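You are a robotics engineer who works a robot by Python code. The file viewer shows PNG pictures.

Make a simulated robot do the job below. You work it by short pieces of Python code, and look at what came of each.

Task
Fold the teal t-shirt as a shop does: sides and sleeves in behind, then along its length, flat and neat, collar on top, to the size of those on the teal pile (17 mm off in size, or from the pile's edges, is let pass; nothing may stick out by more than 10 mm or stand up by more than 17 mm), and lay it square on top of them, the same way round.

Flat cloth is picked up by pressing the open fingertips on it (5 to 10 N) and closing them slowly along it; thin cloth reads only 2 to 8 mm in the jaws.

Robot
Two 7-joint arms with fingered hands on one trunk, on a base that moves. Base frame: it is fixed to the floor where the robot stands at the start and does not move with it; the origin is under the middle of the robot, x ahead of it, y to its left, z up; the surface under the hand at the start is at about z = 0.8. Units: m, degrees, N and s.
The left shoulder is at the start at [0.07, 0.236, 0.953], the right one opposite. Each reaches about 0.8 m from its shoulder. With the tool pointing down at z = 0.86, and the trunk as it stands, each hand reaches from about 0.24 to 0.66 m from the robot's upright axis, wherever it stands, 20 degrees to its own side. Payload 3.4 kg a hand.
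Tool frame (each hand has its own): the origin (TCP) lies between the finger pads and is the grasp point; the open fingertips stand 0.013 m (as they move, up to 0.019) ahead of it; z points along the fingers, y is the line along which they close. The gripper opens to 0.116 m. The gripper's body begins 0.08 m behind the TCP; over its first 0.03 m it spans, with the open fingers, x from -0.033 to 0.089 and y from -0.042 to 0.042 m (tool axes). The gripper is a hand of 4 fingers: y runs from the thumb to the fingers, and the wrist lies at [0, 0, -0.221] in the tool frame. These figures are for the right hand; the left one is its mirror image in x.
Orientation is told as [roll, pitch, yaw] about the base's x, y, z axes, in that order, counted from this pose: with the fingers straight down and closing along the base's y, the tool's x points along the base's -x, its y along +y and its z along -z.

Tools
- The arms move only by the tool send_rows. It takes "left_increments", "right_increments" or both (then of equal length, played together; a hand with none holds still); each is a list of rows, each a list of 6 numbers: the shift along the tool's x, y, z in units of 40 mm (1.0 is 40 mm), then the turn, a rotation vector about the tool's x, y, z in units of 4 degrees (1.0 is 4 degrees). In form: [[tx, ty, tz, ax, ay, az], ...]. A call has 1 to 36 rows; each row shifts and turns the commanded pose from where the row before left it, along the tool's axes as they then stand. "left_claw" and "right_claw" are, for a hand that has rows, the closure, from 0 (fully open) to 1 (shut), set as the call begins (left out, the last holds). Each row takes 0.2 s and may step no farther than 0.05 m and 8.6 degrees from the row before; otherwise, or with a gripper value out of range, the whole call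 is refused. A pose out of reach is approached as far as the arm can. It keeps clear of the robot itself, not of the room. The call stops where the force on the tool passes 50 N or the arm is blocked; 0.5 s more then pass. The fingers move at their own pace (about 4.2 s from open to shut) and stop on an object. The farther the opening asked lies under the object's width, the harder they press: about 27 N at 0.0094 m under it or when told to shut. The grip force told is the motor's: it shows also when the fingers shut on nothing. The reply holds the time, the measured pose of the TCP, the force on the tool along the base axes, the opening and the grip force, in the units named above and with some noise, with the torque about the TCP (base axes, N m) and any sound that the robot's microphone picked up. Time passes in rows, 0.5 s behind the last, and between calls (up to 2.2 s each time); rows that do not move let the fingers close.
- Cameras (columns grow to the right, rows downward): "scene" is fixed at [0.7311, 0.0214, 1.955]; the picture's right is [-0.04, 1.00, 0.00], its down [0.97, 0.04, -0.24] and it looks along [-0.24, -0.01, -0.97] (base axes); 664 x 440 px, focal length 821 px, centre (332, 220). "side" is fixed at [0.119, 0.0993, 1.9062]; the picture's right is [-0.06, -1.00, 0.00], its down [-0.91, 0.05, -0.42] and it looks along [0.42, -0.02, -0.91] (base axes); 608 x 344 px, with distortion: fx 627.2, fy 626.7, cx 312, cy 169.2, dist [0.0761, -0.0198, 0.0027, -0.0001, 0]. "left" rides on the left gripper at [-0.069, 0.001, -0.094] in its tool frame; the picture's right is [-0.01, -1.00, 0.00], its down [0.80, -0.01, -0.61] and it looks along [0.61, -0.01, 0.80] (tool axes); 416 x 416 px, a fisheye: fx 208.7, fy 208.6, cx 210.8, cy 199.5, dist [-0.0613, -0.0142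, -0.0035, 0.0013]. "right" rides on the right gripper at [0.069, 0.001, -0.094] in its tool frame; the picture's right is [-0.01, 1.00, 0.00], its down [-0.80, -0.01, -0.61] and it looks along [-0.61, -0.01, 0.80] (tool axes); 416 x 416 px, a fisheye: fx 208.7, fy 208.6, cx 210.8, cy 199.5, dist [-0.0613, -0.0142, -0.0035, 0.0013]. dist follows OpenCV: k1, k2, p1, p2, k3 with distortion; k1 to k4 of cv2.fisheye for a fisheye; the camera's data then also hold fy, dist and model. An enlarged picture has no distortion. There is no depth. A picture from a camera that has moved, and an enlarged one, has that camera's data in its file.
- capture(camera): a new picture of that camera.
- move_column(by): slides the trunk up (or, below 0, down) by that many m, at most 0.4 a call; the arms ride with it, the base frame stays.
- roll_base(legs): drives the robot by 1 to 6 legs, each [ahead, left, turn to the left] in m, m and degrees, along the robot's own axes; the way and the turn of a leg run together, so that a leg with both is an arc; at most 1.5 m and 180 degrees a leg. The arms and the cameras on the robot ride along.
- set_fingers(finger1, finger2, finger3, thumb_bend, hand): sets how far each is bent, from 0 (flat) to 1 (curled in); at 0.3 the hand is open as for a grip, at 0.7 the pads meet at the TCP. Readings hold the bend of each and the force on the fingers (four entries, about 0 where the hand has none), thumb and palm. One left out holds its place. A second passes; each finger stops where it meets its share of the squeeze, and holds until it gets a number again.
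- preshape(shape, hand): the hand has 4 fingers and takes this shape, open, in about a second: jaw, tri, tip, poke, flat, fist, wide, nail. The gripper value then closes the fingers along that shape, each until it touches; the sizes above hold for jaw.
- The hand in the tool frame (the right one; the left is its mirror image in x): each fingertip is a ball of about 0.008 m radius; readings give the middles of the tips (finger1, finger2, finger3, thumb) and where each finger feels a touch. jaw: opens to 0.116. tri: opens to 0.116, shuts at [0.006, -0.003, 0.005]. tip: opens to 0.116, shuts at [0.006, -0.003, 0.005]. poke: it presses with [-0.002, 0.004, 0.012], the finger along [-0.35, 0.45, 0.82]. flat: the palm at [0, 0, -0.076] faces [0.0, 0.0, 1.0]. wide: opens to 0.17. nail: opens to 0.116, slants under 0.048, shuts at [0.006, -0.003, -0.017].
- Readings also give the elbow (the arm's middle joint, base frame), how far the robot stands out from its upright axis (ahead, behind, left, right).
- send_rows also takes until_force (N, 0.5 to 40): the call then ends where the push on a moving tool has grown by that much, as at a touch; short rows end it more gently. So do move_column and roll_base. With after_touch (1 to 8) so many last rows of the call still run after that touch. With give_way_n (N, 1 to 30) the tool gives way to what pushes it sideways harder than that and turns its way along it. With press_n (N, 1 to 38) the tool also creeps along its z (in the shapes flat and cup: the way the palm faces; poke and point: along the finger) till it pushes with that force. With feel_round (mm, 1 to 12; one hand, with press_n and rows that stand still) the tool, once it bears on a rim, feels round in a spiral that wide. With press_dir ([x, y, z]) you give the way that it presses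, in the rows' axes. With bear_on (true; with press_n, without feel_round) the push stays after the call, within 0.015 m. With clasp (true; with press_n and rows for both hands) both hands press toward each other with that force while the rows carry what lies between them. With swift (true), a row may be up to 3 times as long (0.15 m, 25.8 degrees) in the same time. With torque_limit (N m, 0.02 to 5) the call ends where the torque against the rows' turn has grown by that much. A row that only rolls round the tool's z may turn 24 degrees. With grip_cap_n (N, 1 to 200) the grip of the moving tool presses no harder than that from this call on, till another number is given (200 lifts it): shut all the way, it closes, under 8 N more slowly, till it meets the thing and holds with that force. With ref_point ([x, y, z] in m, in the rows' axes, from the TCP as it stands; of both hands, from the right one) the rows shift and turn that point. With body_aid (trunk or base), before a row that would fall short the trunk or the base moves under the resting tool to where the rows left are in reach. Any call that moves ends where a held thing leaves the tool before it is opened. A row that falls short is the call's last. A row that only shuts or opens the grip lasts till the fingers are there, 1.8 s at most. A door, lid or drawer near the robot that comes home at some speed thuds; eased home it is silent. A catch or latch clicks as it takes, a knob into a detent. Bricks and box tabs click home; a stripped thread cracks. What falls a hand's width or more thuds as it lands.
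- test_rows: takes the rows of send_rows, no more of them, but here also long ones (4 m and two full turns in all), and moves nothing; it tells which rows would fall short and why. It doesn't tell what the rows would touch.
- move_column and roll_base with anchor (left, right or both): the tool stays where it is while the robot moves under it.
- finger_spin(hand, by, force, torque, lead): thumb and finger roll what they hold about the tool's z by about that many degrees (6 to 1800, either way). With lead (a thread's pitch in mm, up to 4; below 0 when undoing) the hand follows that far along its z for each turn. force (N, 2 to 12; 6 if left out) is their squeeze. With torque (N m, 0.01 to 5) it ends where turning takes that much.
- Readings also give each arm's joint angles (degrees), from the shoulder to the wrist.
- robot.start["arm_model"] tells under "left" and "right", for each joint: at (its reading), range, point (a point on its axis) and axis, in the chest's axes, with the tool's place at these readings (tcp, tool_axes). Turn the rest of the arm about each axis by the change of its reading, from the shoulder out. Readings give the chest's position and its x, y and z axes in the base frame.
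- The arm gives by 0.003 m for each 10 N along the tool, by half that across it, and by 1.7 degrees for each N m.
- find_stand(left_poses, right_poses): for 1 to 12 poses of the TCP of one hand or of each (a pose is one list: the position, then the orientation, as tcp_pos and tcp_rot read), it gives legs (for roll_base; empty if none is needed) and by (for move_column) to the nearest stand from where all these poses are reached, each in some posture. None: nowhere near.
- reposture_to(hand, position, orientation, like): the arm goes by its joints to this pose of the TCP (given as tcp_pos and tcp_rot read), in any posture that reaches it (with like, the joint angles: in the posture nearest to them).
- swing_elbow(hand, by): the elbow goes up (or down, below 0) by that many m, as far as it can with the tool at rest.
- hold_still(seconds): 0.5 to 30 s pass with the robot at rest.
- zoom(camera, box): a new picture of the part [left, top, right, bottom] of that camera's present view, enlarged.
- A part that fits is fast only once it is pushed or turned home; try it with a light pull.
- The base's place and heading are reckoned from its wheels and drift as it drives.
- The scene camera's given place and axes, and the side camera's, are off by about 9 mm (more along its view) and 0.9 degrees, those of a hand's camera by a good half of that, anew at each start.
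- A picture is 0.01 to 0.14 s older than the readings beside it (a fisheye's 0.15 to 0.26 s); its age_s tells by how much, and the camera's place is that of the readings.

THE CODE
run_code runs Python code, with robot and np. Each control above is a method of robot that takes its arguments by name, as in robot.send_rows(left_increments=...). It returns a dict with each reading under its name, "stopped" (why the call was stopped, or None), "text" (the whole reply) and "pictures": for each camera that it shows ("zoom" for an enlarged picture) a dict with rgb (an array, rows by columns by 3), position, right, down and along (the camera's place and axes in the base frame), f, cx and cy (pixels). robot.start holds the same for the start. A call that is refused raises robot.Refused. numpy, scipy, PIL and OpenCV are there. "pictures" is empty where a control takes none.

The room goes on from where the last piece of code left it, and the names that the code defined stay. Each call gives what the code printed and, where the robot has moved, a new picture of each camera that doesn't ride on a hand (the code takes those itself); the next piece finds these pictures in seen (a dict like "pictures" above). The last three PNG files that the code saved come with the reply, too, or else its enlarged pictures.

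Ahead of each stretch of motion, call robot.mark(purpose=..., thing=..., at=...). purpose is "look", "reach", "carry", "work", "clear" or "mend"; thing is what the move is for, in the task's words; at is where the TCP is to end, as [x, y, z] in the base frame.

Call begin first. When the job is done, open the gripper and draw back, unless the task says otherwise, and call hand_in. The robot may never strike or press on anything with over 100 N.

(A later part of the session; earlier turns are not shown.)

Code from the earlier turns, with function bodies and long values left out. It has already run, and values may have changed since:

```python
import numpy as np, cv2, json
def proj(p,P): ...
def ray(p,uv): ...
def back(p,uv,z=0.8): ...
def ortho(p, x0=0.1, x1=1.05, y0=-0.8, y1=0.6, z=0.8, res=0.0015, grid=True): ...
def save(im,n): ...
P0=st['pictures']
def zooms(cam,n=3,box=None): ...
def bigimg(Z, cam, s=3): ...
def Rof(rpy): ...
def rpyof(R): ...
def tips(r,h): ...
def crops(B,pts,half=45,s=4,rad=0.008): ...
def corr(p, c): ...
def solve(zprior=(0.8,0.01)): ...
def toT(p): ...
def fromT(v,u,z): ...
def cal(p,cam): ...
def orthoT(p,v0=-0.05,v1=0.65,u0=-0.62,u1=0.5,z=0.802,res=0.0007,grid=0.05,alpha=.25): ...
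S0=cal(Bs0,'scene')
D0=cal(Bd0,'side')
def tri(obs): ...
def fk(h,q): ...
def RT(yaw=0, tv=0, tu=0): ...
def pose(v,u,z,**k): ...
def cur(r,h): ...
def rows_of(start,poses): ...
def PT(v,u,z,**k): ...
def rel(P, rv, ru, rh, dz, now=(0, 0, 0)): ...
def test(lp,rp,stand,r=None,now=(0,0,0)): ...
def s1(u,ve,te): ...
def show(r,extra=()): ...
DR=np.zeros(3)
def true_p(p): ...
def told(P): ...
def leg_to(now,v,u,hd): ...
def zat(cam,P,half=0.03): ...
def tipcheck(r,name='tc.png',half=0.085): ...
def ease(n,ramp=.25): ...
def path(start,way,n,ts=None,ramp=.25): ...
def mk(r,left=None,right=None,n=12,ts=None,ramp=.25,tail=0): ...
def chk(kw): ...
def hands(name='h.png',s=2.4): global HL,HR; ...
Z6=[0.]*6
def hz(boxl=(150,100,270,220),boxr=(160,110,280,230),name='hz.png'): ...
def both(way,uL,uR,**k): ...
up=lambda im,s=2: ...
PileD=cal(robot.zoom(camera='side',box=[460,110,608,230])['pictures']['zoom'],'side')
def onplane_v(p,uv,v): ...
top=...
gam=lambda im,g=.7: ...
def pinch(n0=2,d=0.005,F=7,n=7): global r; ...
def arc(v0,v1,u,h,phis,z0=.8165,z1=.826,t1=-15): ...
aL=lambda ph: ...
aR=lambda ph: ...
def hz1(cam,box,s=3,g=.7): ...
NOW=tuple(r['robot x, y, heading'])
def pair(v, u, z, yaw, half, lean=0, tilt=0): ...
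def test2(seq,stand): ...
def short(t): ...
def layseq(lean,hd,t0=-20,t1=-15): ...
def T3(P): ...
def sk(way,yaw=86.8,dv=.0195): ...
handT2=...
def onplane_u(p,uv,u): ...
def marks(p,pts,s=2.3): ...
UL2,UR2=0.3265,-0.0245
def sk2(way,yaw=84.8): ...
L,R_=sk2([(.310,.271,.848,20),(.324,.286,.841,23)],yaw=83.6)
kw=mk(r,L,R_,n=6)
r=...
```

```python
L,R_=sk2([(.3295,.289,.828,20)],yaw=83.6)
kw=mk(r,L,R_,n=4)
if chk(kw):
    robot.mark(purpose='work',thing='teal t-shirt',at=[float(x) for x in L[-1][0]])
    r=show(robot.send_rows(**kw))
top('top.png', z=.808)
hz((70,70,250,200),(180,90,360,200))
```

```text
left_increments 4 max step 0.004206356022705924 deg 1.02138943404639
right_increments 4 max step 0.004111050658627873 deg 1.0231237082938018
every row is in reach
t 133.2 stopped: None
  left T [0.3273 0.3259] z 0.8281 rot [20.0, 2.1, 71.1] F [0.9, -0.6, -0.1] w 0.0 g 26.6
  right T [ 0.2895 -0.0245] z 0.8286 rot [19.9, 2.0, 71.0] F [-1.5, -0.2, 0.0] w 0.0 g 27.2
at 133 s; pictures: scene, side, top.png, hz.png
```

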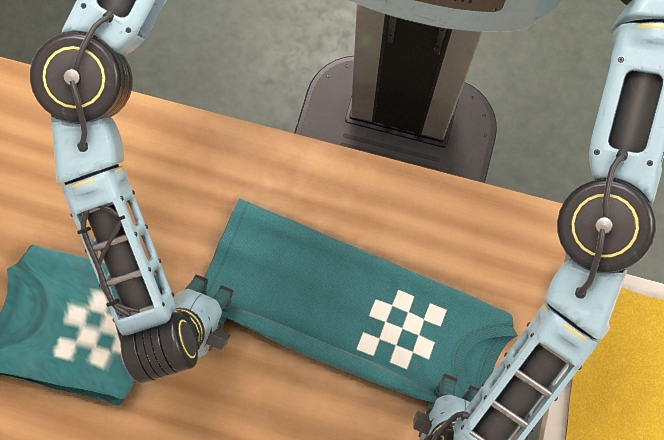

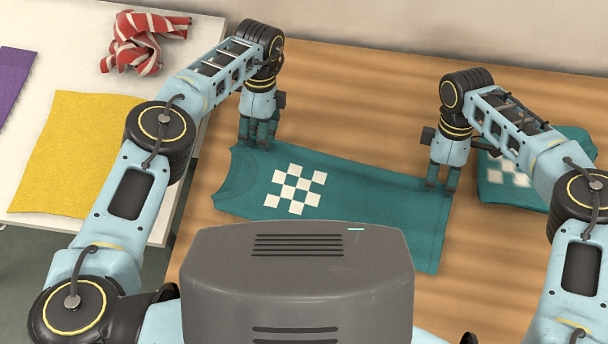

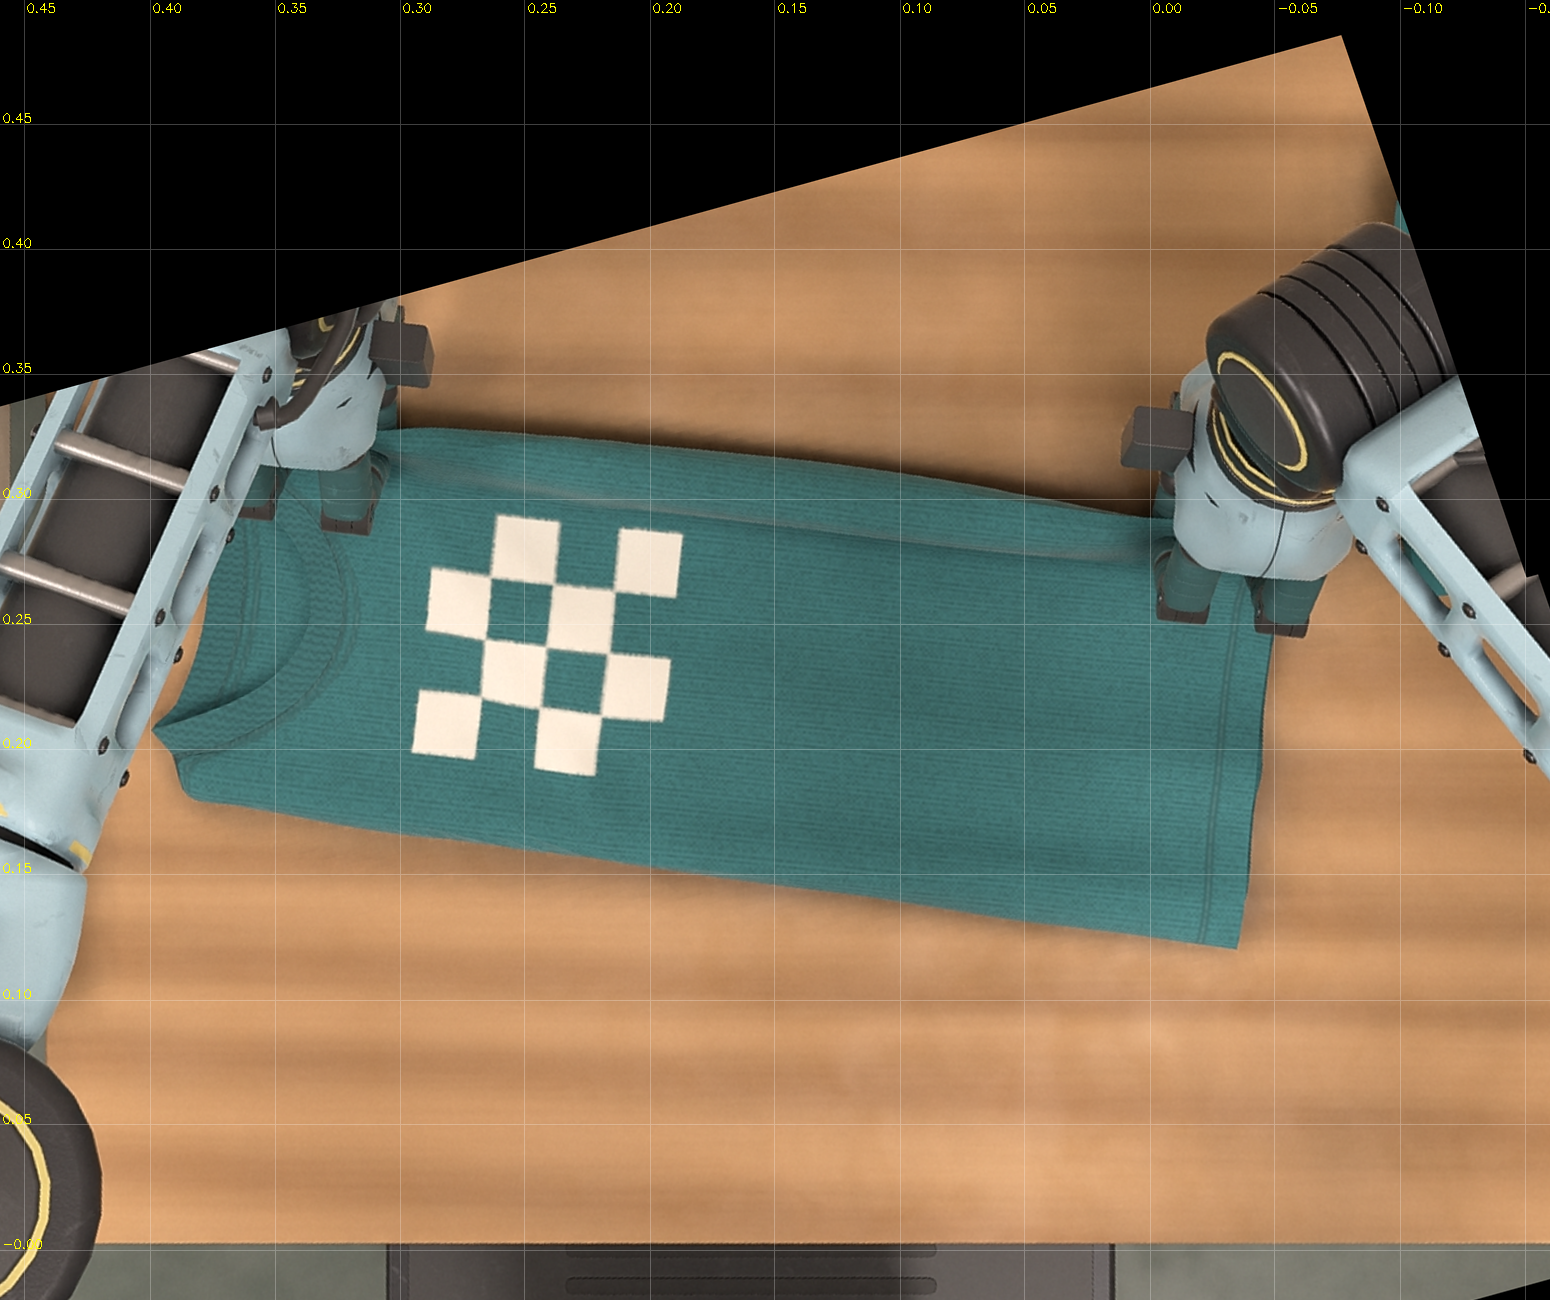

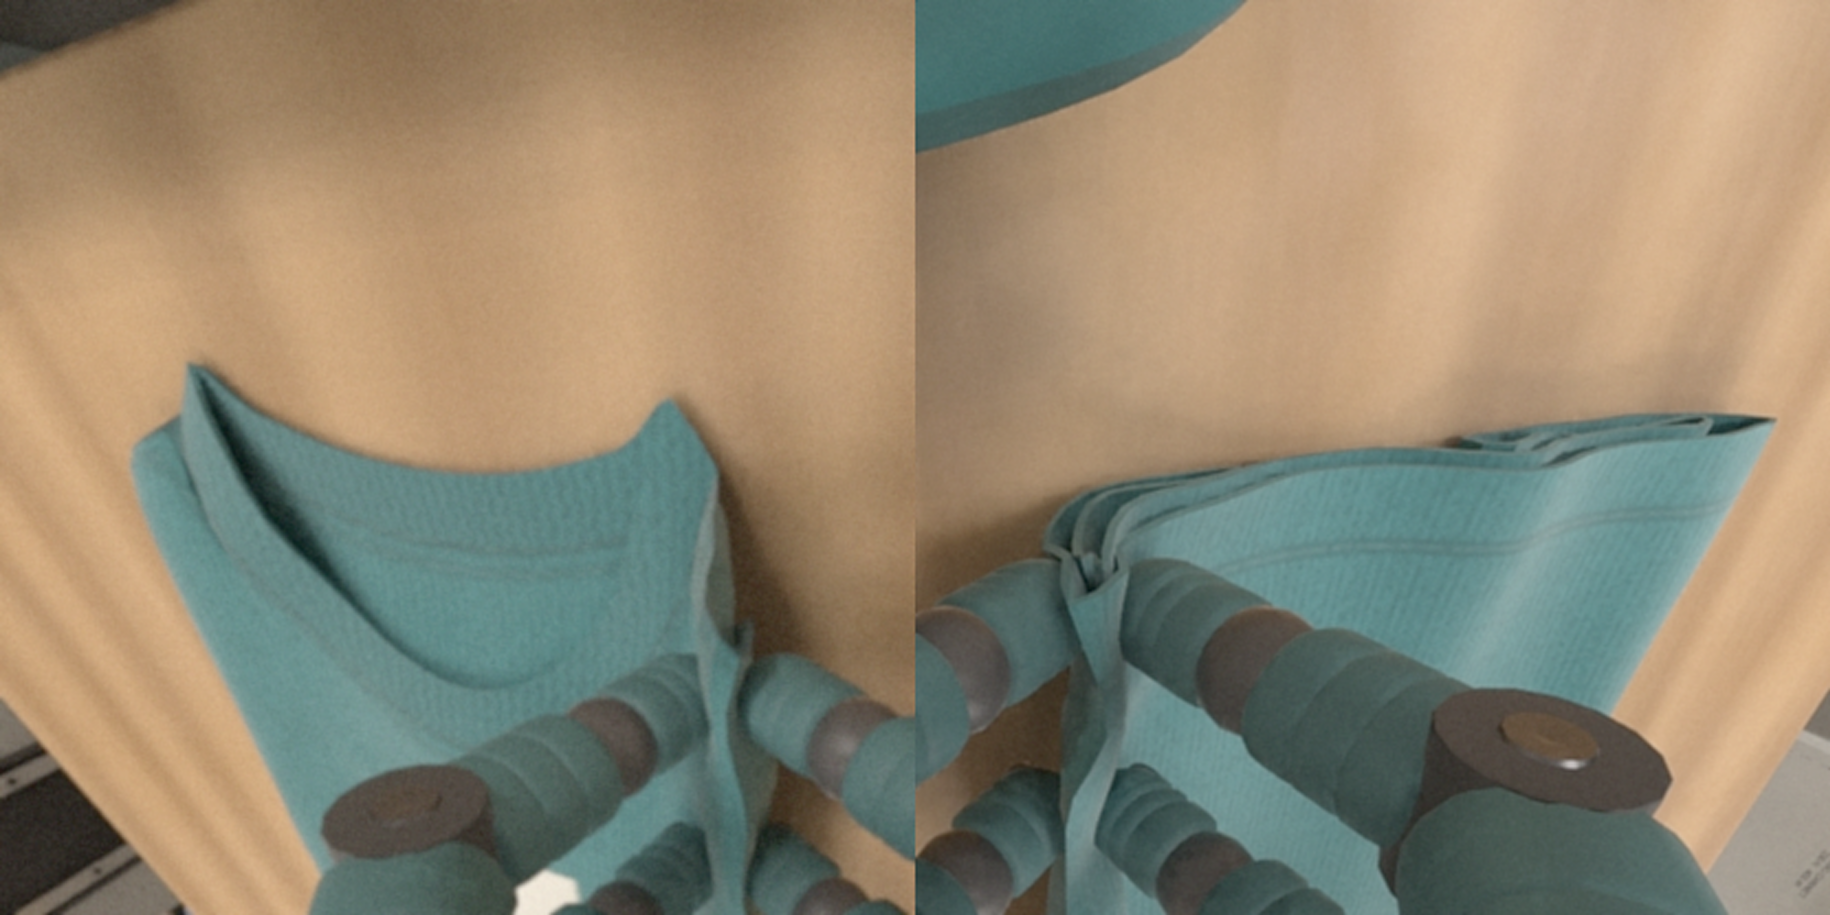

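```python
L,R_=sk2([(.333,.294,.848,18),(.334,.295,.88,9),(.33,.29,.92,0)],yaw=83.6)
kw=mk(r,L,R_,n=9)
kw={k:[Z6]*3+v for k,v in kw.items()}
if chk(kw):
    robot.mark(purpose='clear',thing='teal t-shirt',at=[float(x) for x in L[-1][0]])
    r=show(robot.send_rows(left_claw=.74,right_claw=.74,**kw))
top('top.png', z=.808)
hands()
```

```text
left_increments 12 max step 0.013146783012016676 deg 3.9536220541717397
right_increments 12 max step 0.013028401840868089 deg 3.939537041066745
every row is in reach
t 137.6 stopped: None
  left T [0.3299 0.3267] z 0.9206 rot [-0.3, 0.1, 70.8] F [0.2, 0.0, 0.1] w 0.0303 g 0.0
  right T [ 0.2892 -0.0246] z 0.9199 rot [0.2, 0.1, 71.2] F [-0.2, 0.2, -0.1] w 0.0311 g 0.1
at 138 s; pictures: scene, side, top.png, h.png
```

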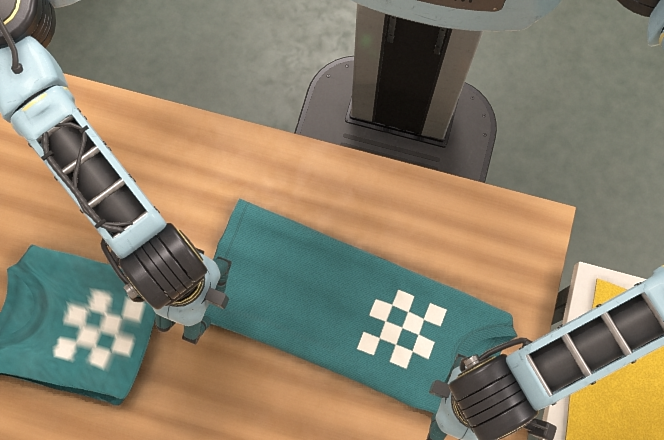

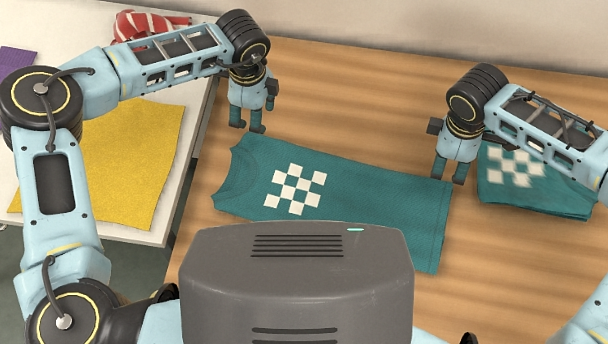

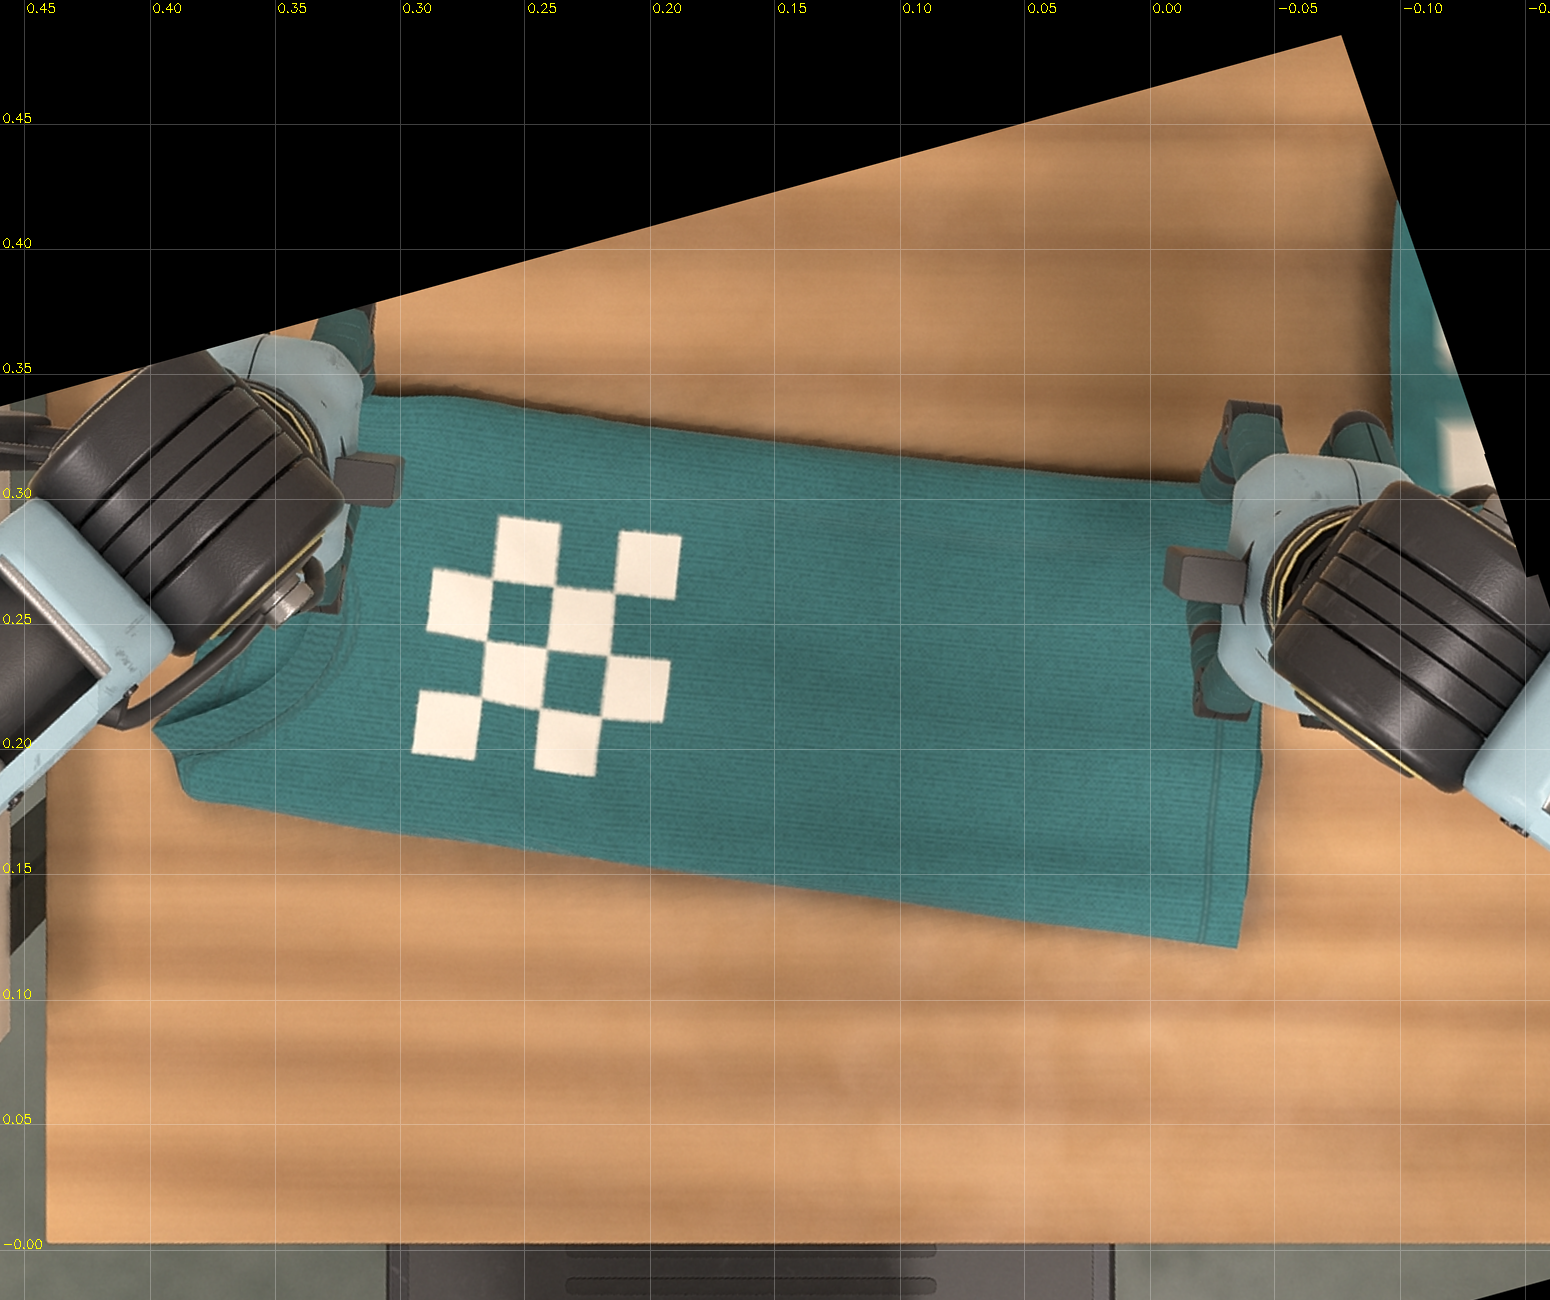

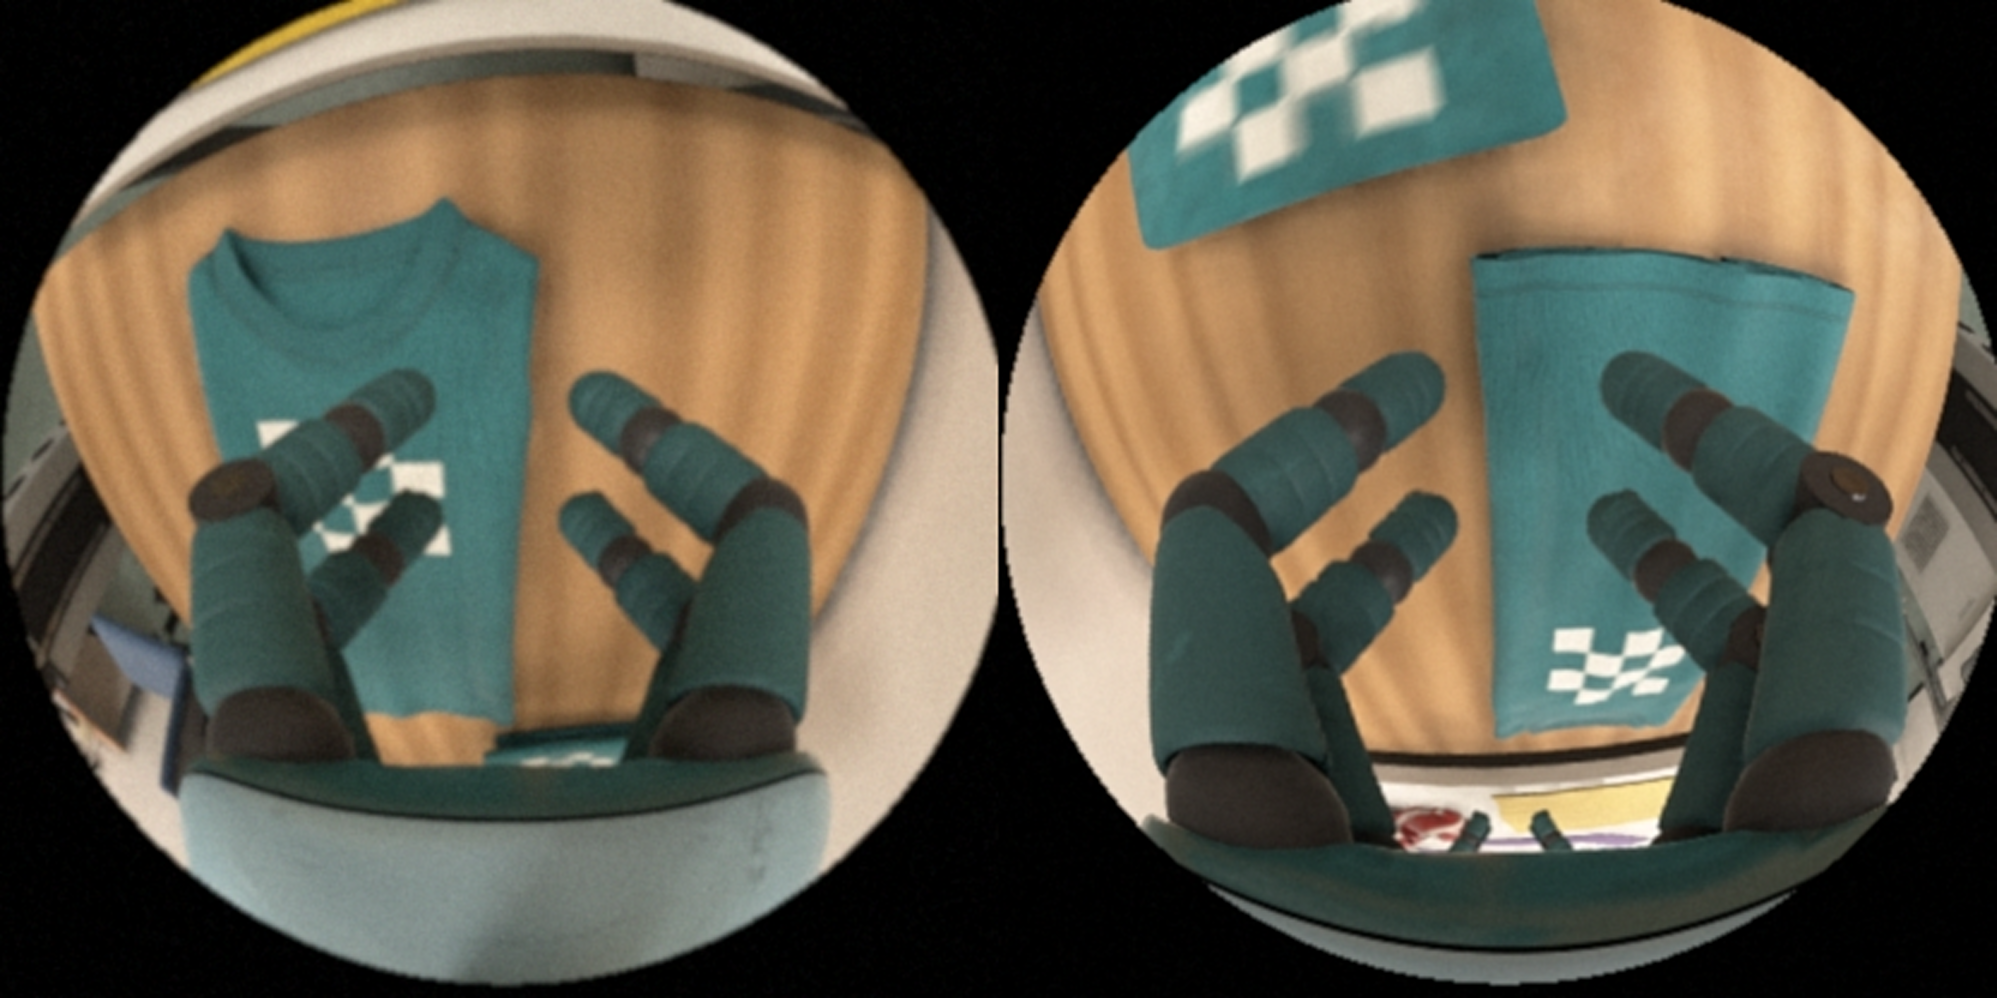

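```python
SD=cal(bigimg(zooms('side',3,(170,80,608,300)),'side'),'side')
im=orthoT(SD,v0=0.1,v1=0.5,u0=-0.36,u1=0.44,z=0.807,res=0.00045); save(gam(im,.8),'sd.png')
a=orthoT(D0,v0=0.22,v1=0.5,u0=-0.36,u1=-0.05,z=0.83,res=0.0003,grid=.02); b=orthoT(S0,v0=0.22,v1=0.5,u0=-0.36,u1=-0.05,z=0.83,res=0.0003,grid=.02)
save(gam(np.hstack([a,b]),.75),'pile.png')
save(np.hstack([handT2('left',(.27,.33),hv=.12,hu=.1,box=(40,40,380,330)),handT2('right',(.22,-.01),hv=.12,hu=.1,box=(40,40,380,330))]),'ht.png')
```

```text
at 138 s; pictures: sd.png, ht.png
```

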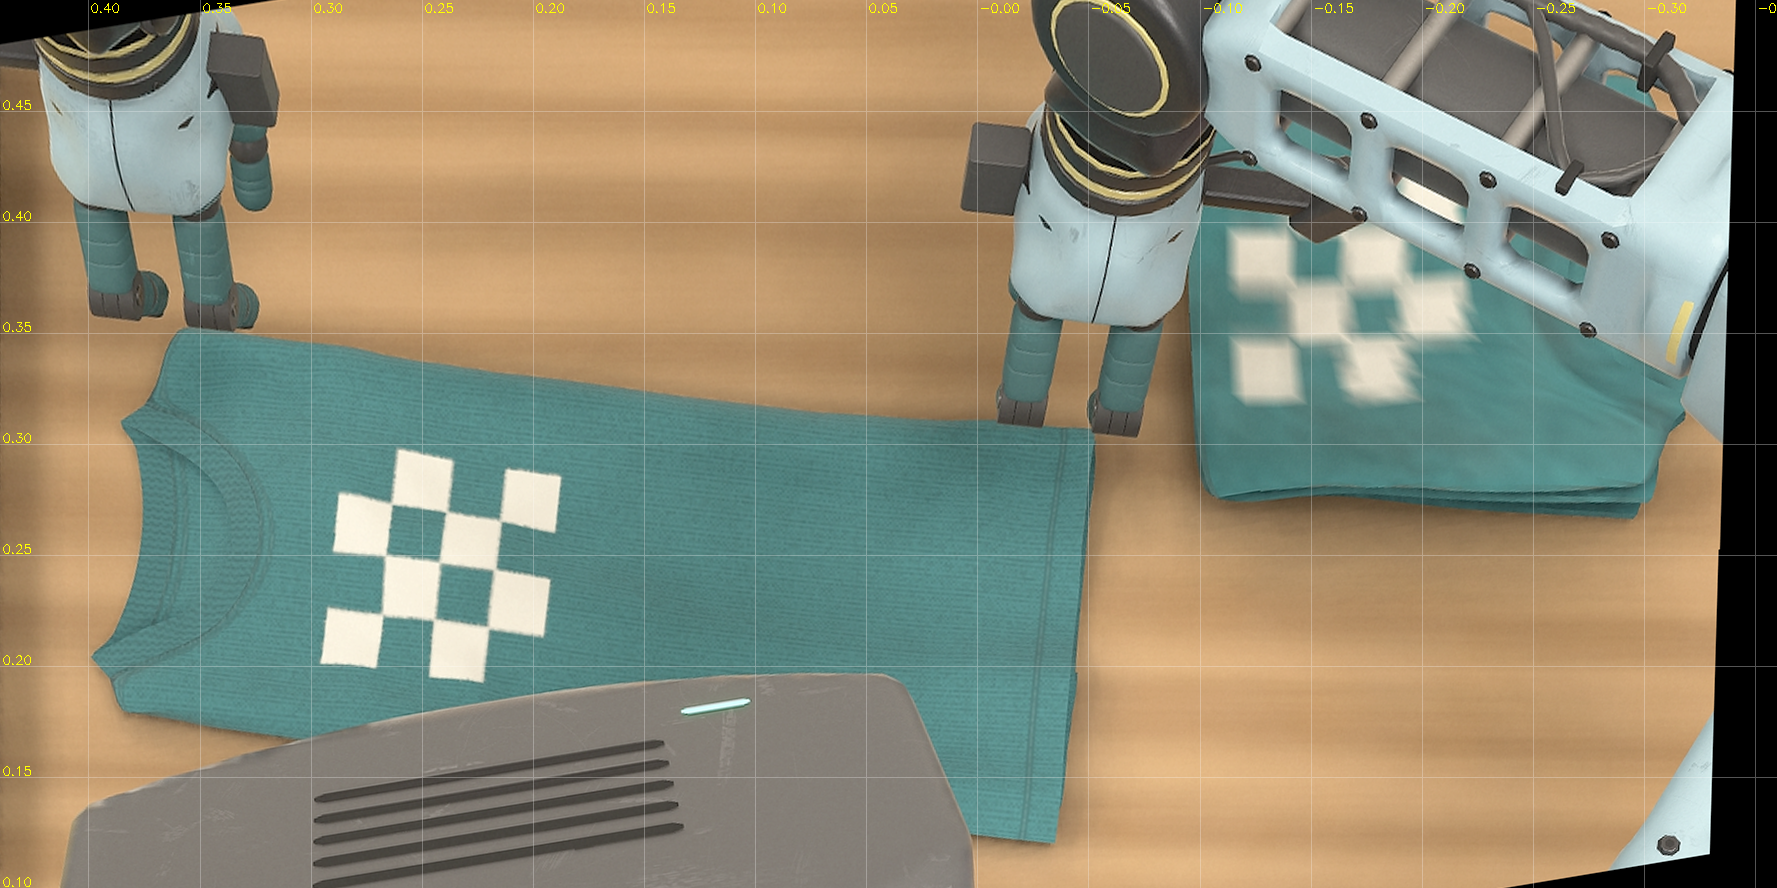

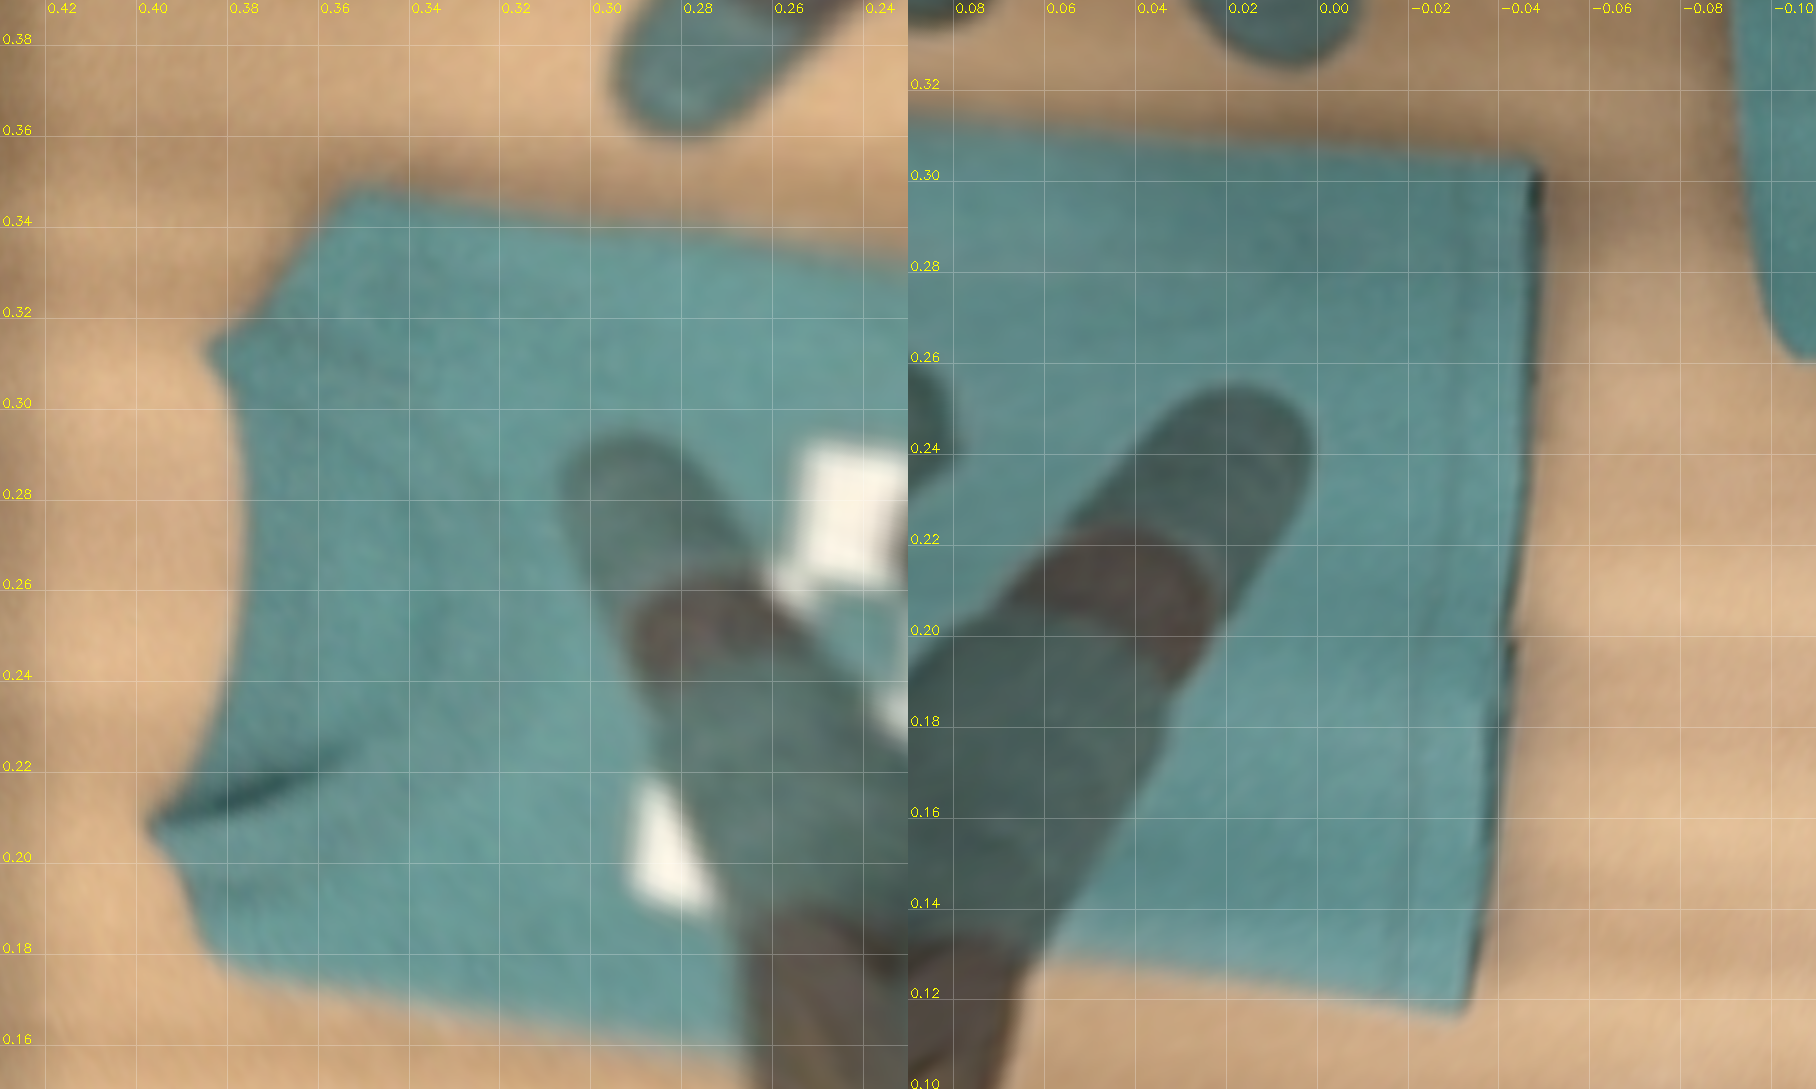

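View /pile.png

```text
The path /pile.png does not exist. Please provide a valid path.
```

```python
a=orthoT(D0,v0=0.22,v1=0.5,u0=-0.36,u1=-0.05,z=0.83,res=0.00033,grid=.02); b=orthoT(S0,v0=0.22,v1=0.5,u0=-0.36,u1=-0.05,z=0.83,res=0.00033,grid=.02)
save(gam(np.hstack([a,b]),.75),'pile2.png')
save(up(gam(PileD['rgb'],.7),2.5),'piled.png')
```

```text
at 138 s; pictures: pile2.png, piled.png
```

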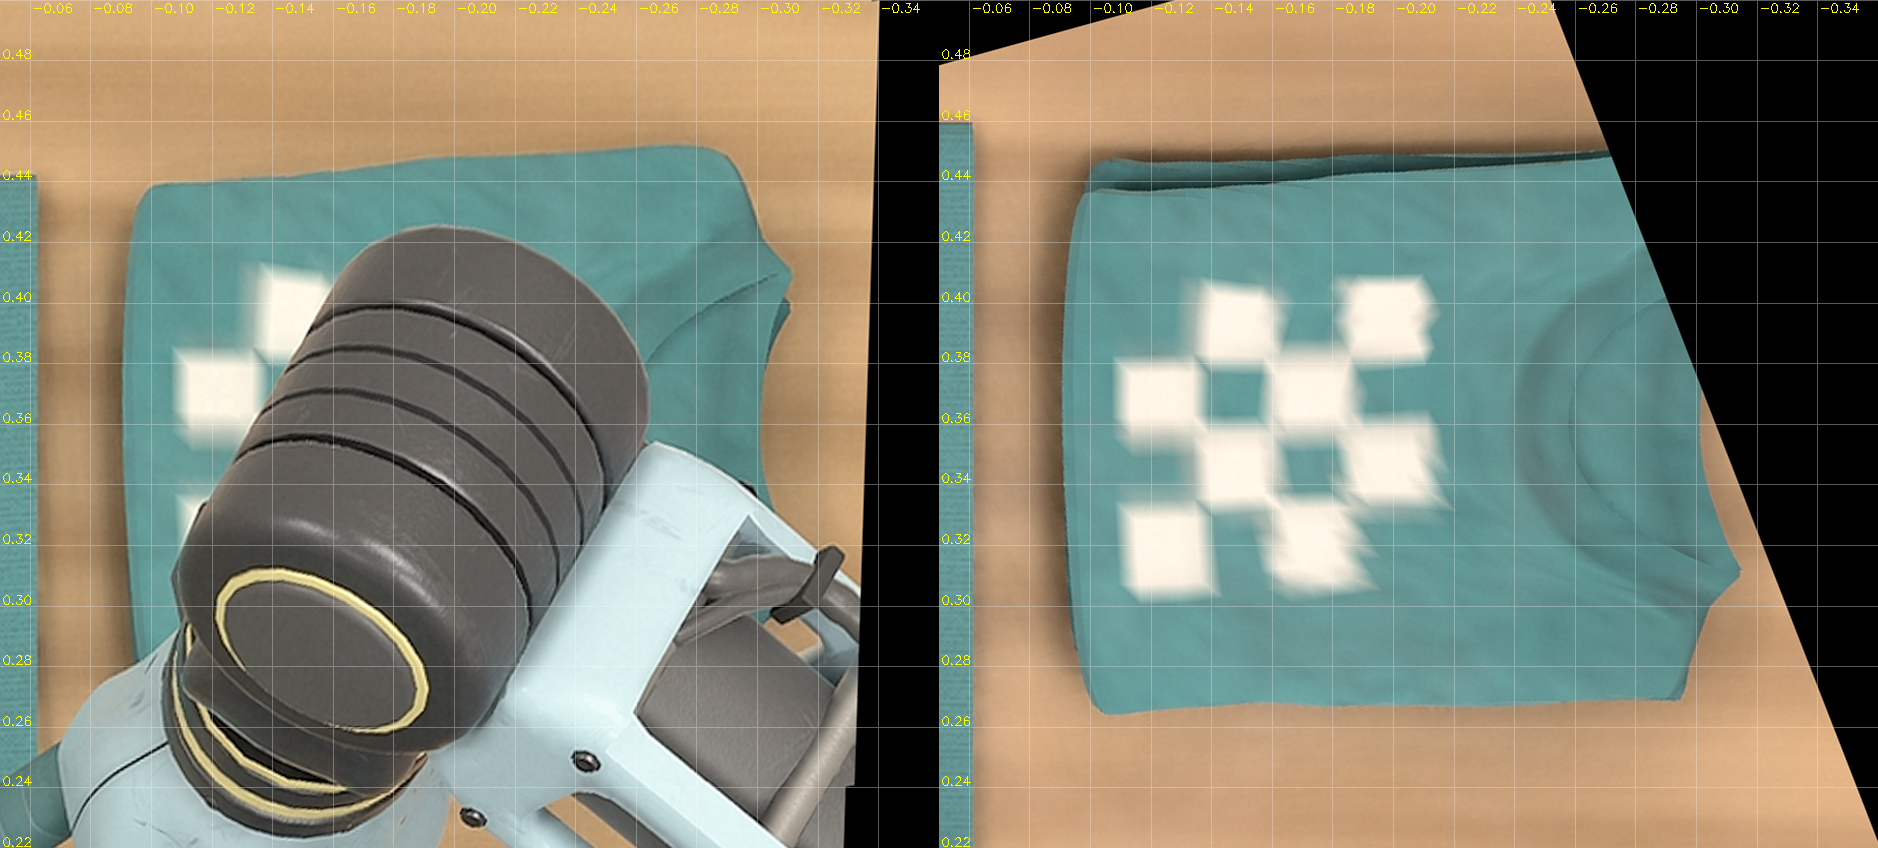

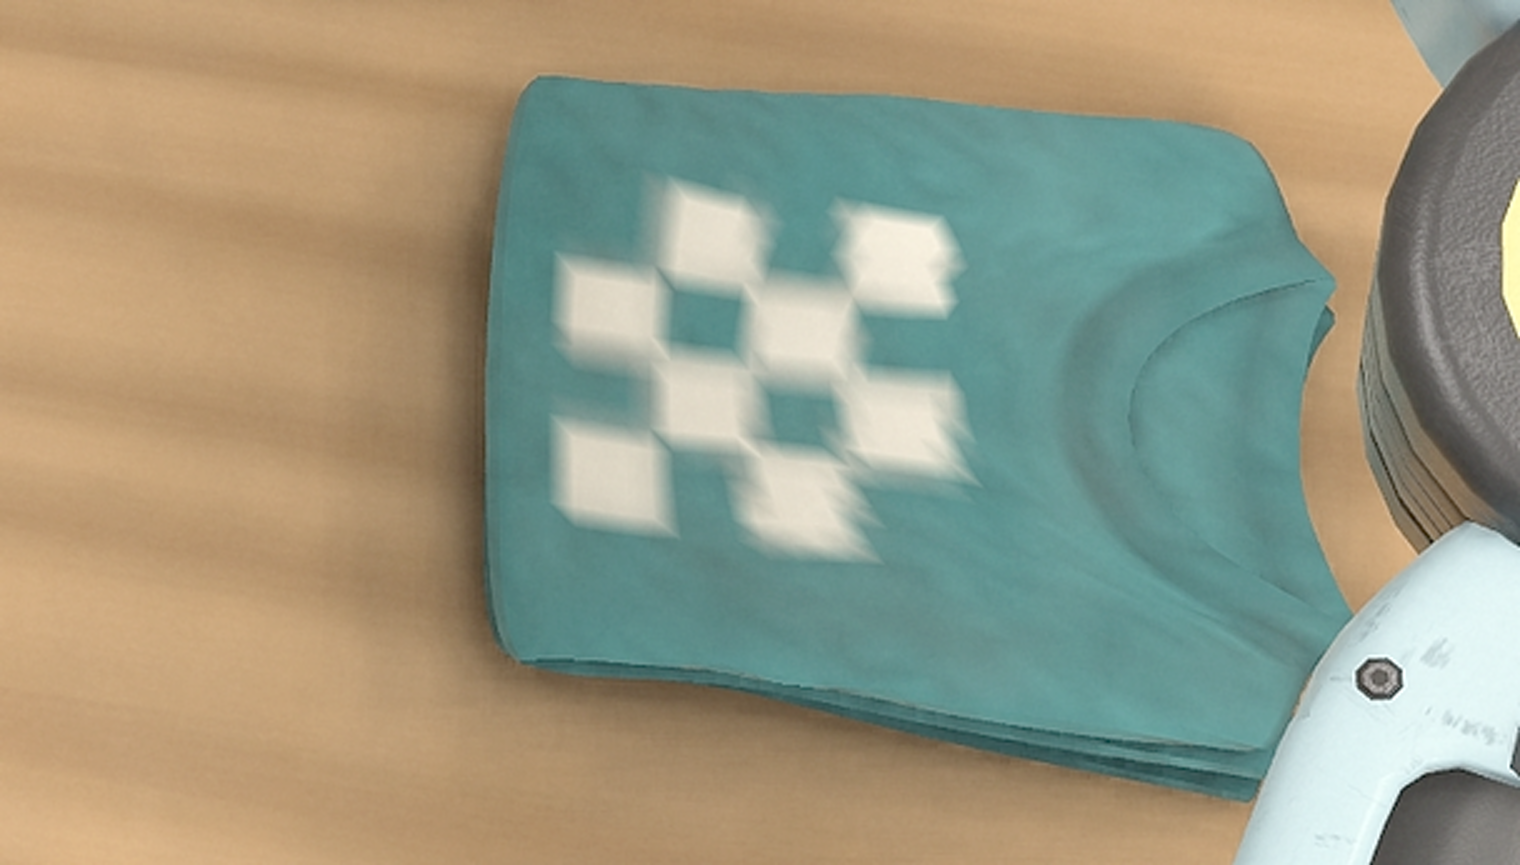

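```python
print(NOW, DR)
print([k for k in r if not k.startswith(('left','right'))])
print(r['left_joints'] if 'left_joints' in r else [k for k in r if k.startswith('left')])
CV,CU=0.2372,0.1633
for st in [(-.135,-.05,32,0),(-.135,-.05,35,0),(-.135,-.03,35,0),(-.135,-.07,30,0)]:
    seq=[pair(.27,.2,.92,145,.12),pair(CV,CU,.87,173,.065),pair(CV,CU,.812,173,.065),pair(CV,CU,.95,173,.065),pair(CV,CU,1.07,173,.065),pair(CV+.02,CU-.02,1.08,130,.065),pair(CV+.03,CU-.04,1.08,90,.065)]
    print(st,test2(seq,st))
```

```text
(0.135, 0.1177, -12.6) [0. 0. 0.]
['stopped', 'text', 't', 'trunk travel left (down, up)', 'robot x, y, heading', 'stands out', 'chest position', 'chest axes', 'pictures']
['left_tcp_pos', 'left_tcp_rot', 'left_contact_force', 'left_wrist_torque', 'left_width', 'left_grasp_force', 'left_shape', 'left_bend', 'left_finger forces', 'left_fingertips', 'left_joint angles', 'left_elbow', "left joints allow a turn about the tool's z of"]
(-0.135, -0.05, 32, 0) every row is in reach
(-0.135, -0.05, 35, 0) every row is in reach
(-0.135, -0.03, 35, 0) every row is in reach
(-0.135, -0.07, 30, 0) every row is in reach
at 138 s; pictures: scene, side
```

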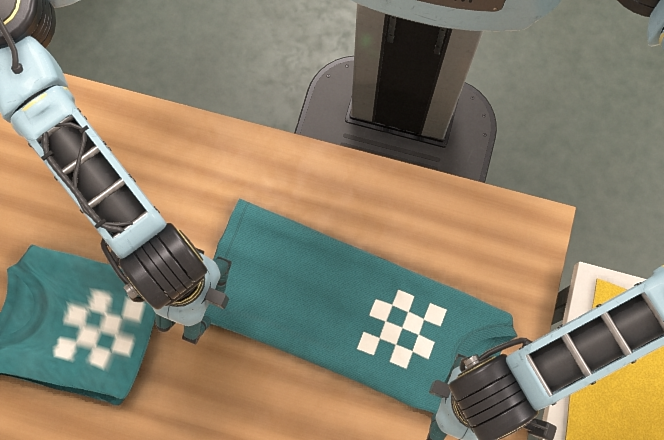

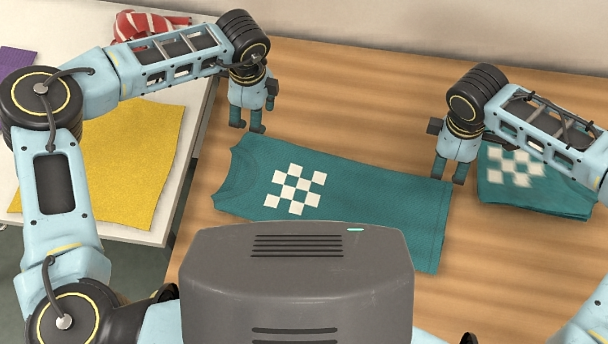

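```python
print(r['stands out'], r['chest position'], r['robot x, y, heading'], T3(np.array([0,0,0.])), T3(cal(P0['scene'],'scene')['position']),T3(cal(P0['side'],'side')['position']))
Sn=cal(bigimg(zooms('scene',3),'scene'),'scene')
save(np.vstack([gam(S0['rgb'][:620,300:1750],.6),gam(Sn['rgb'][:620,300:1750],.6)]),'col.png')
```

```text
[0.6, 0.26, 0.44, 0.46] [0.1386, 0.117, 1.2334] [0.135, 0.1177, -12.6] [-0.3095 -0.      0.    ] [0.4024 0.1859 1.9615] [-0.219   0.1231  1.9063]
at 138 s; pictures: col.png
```

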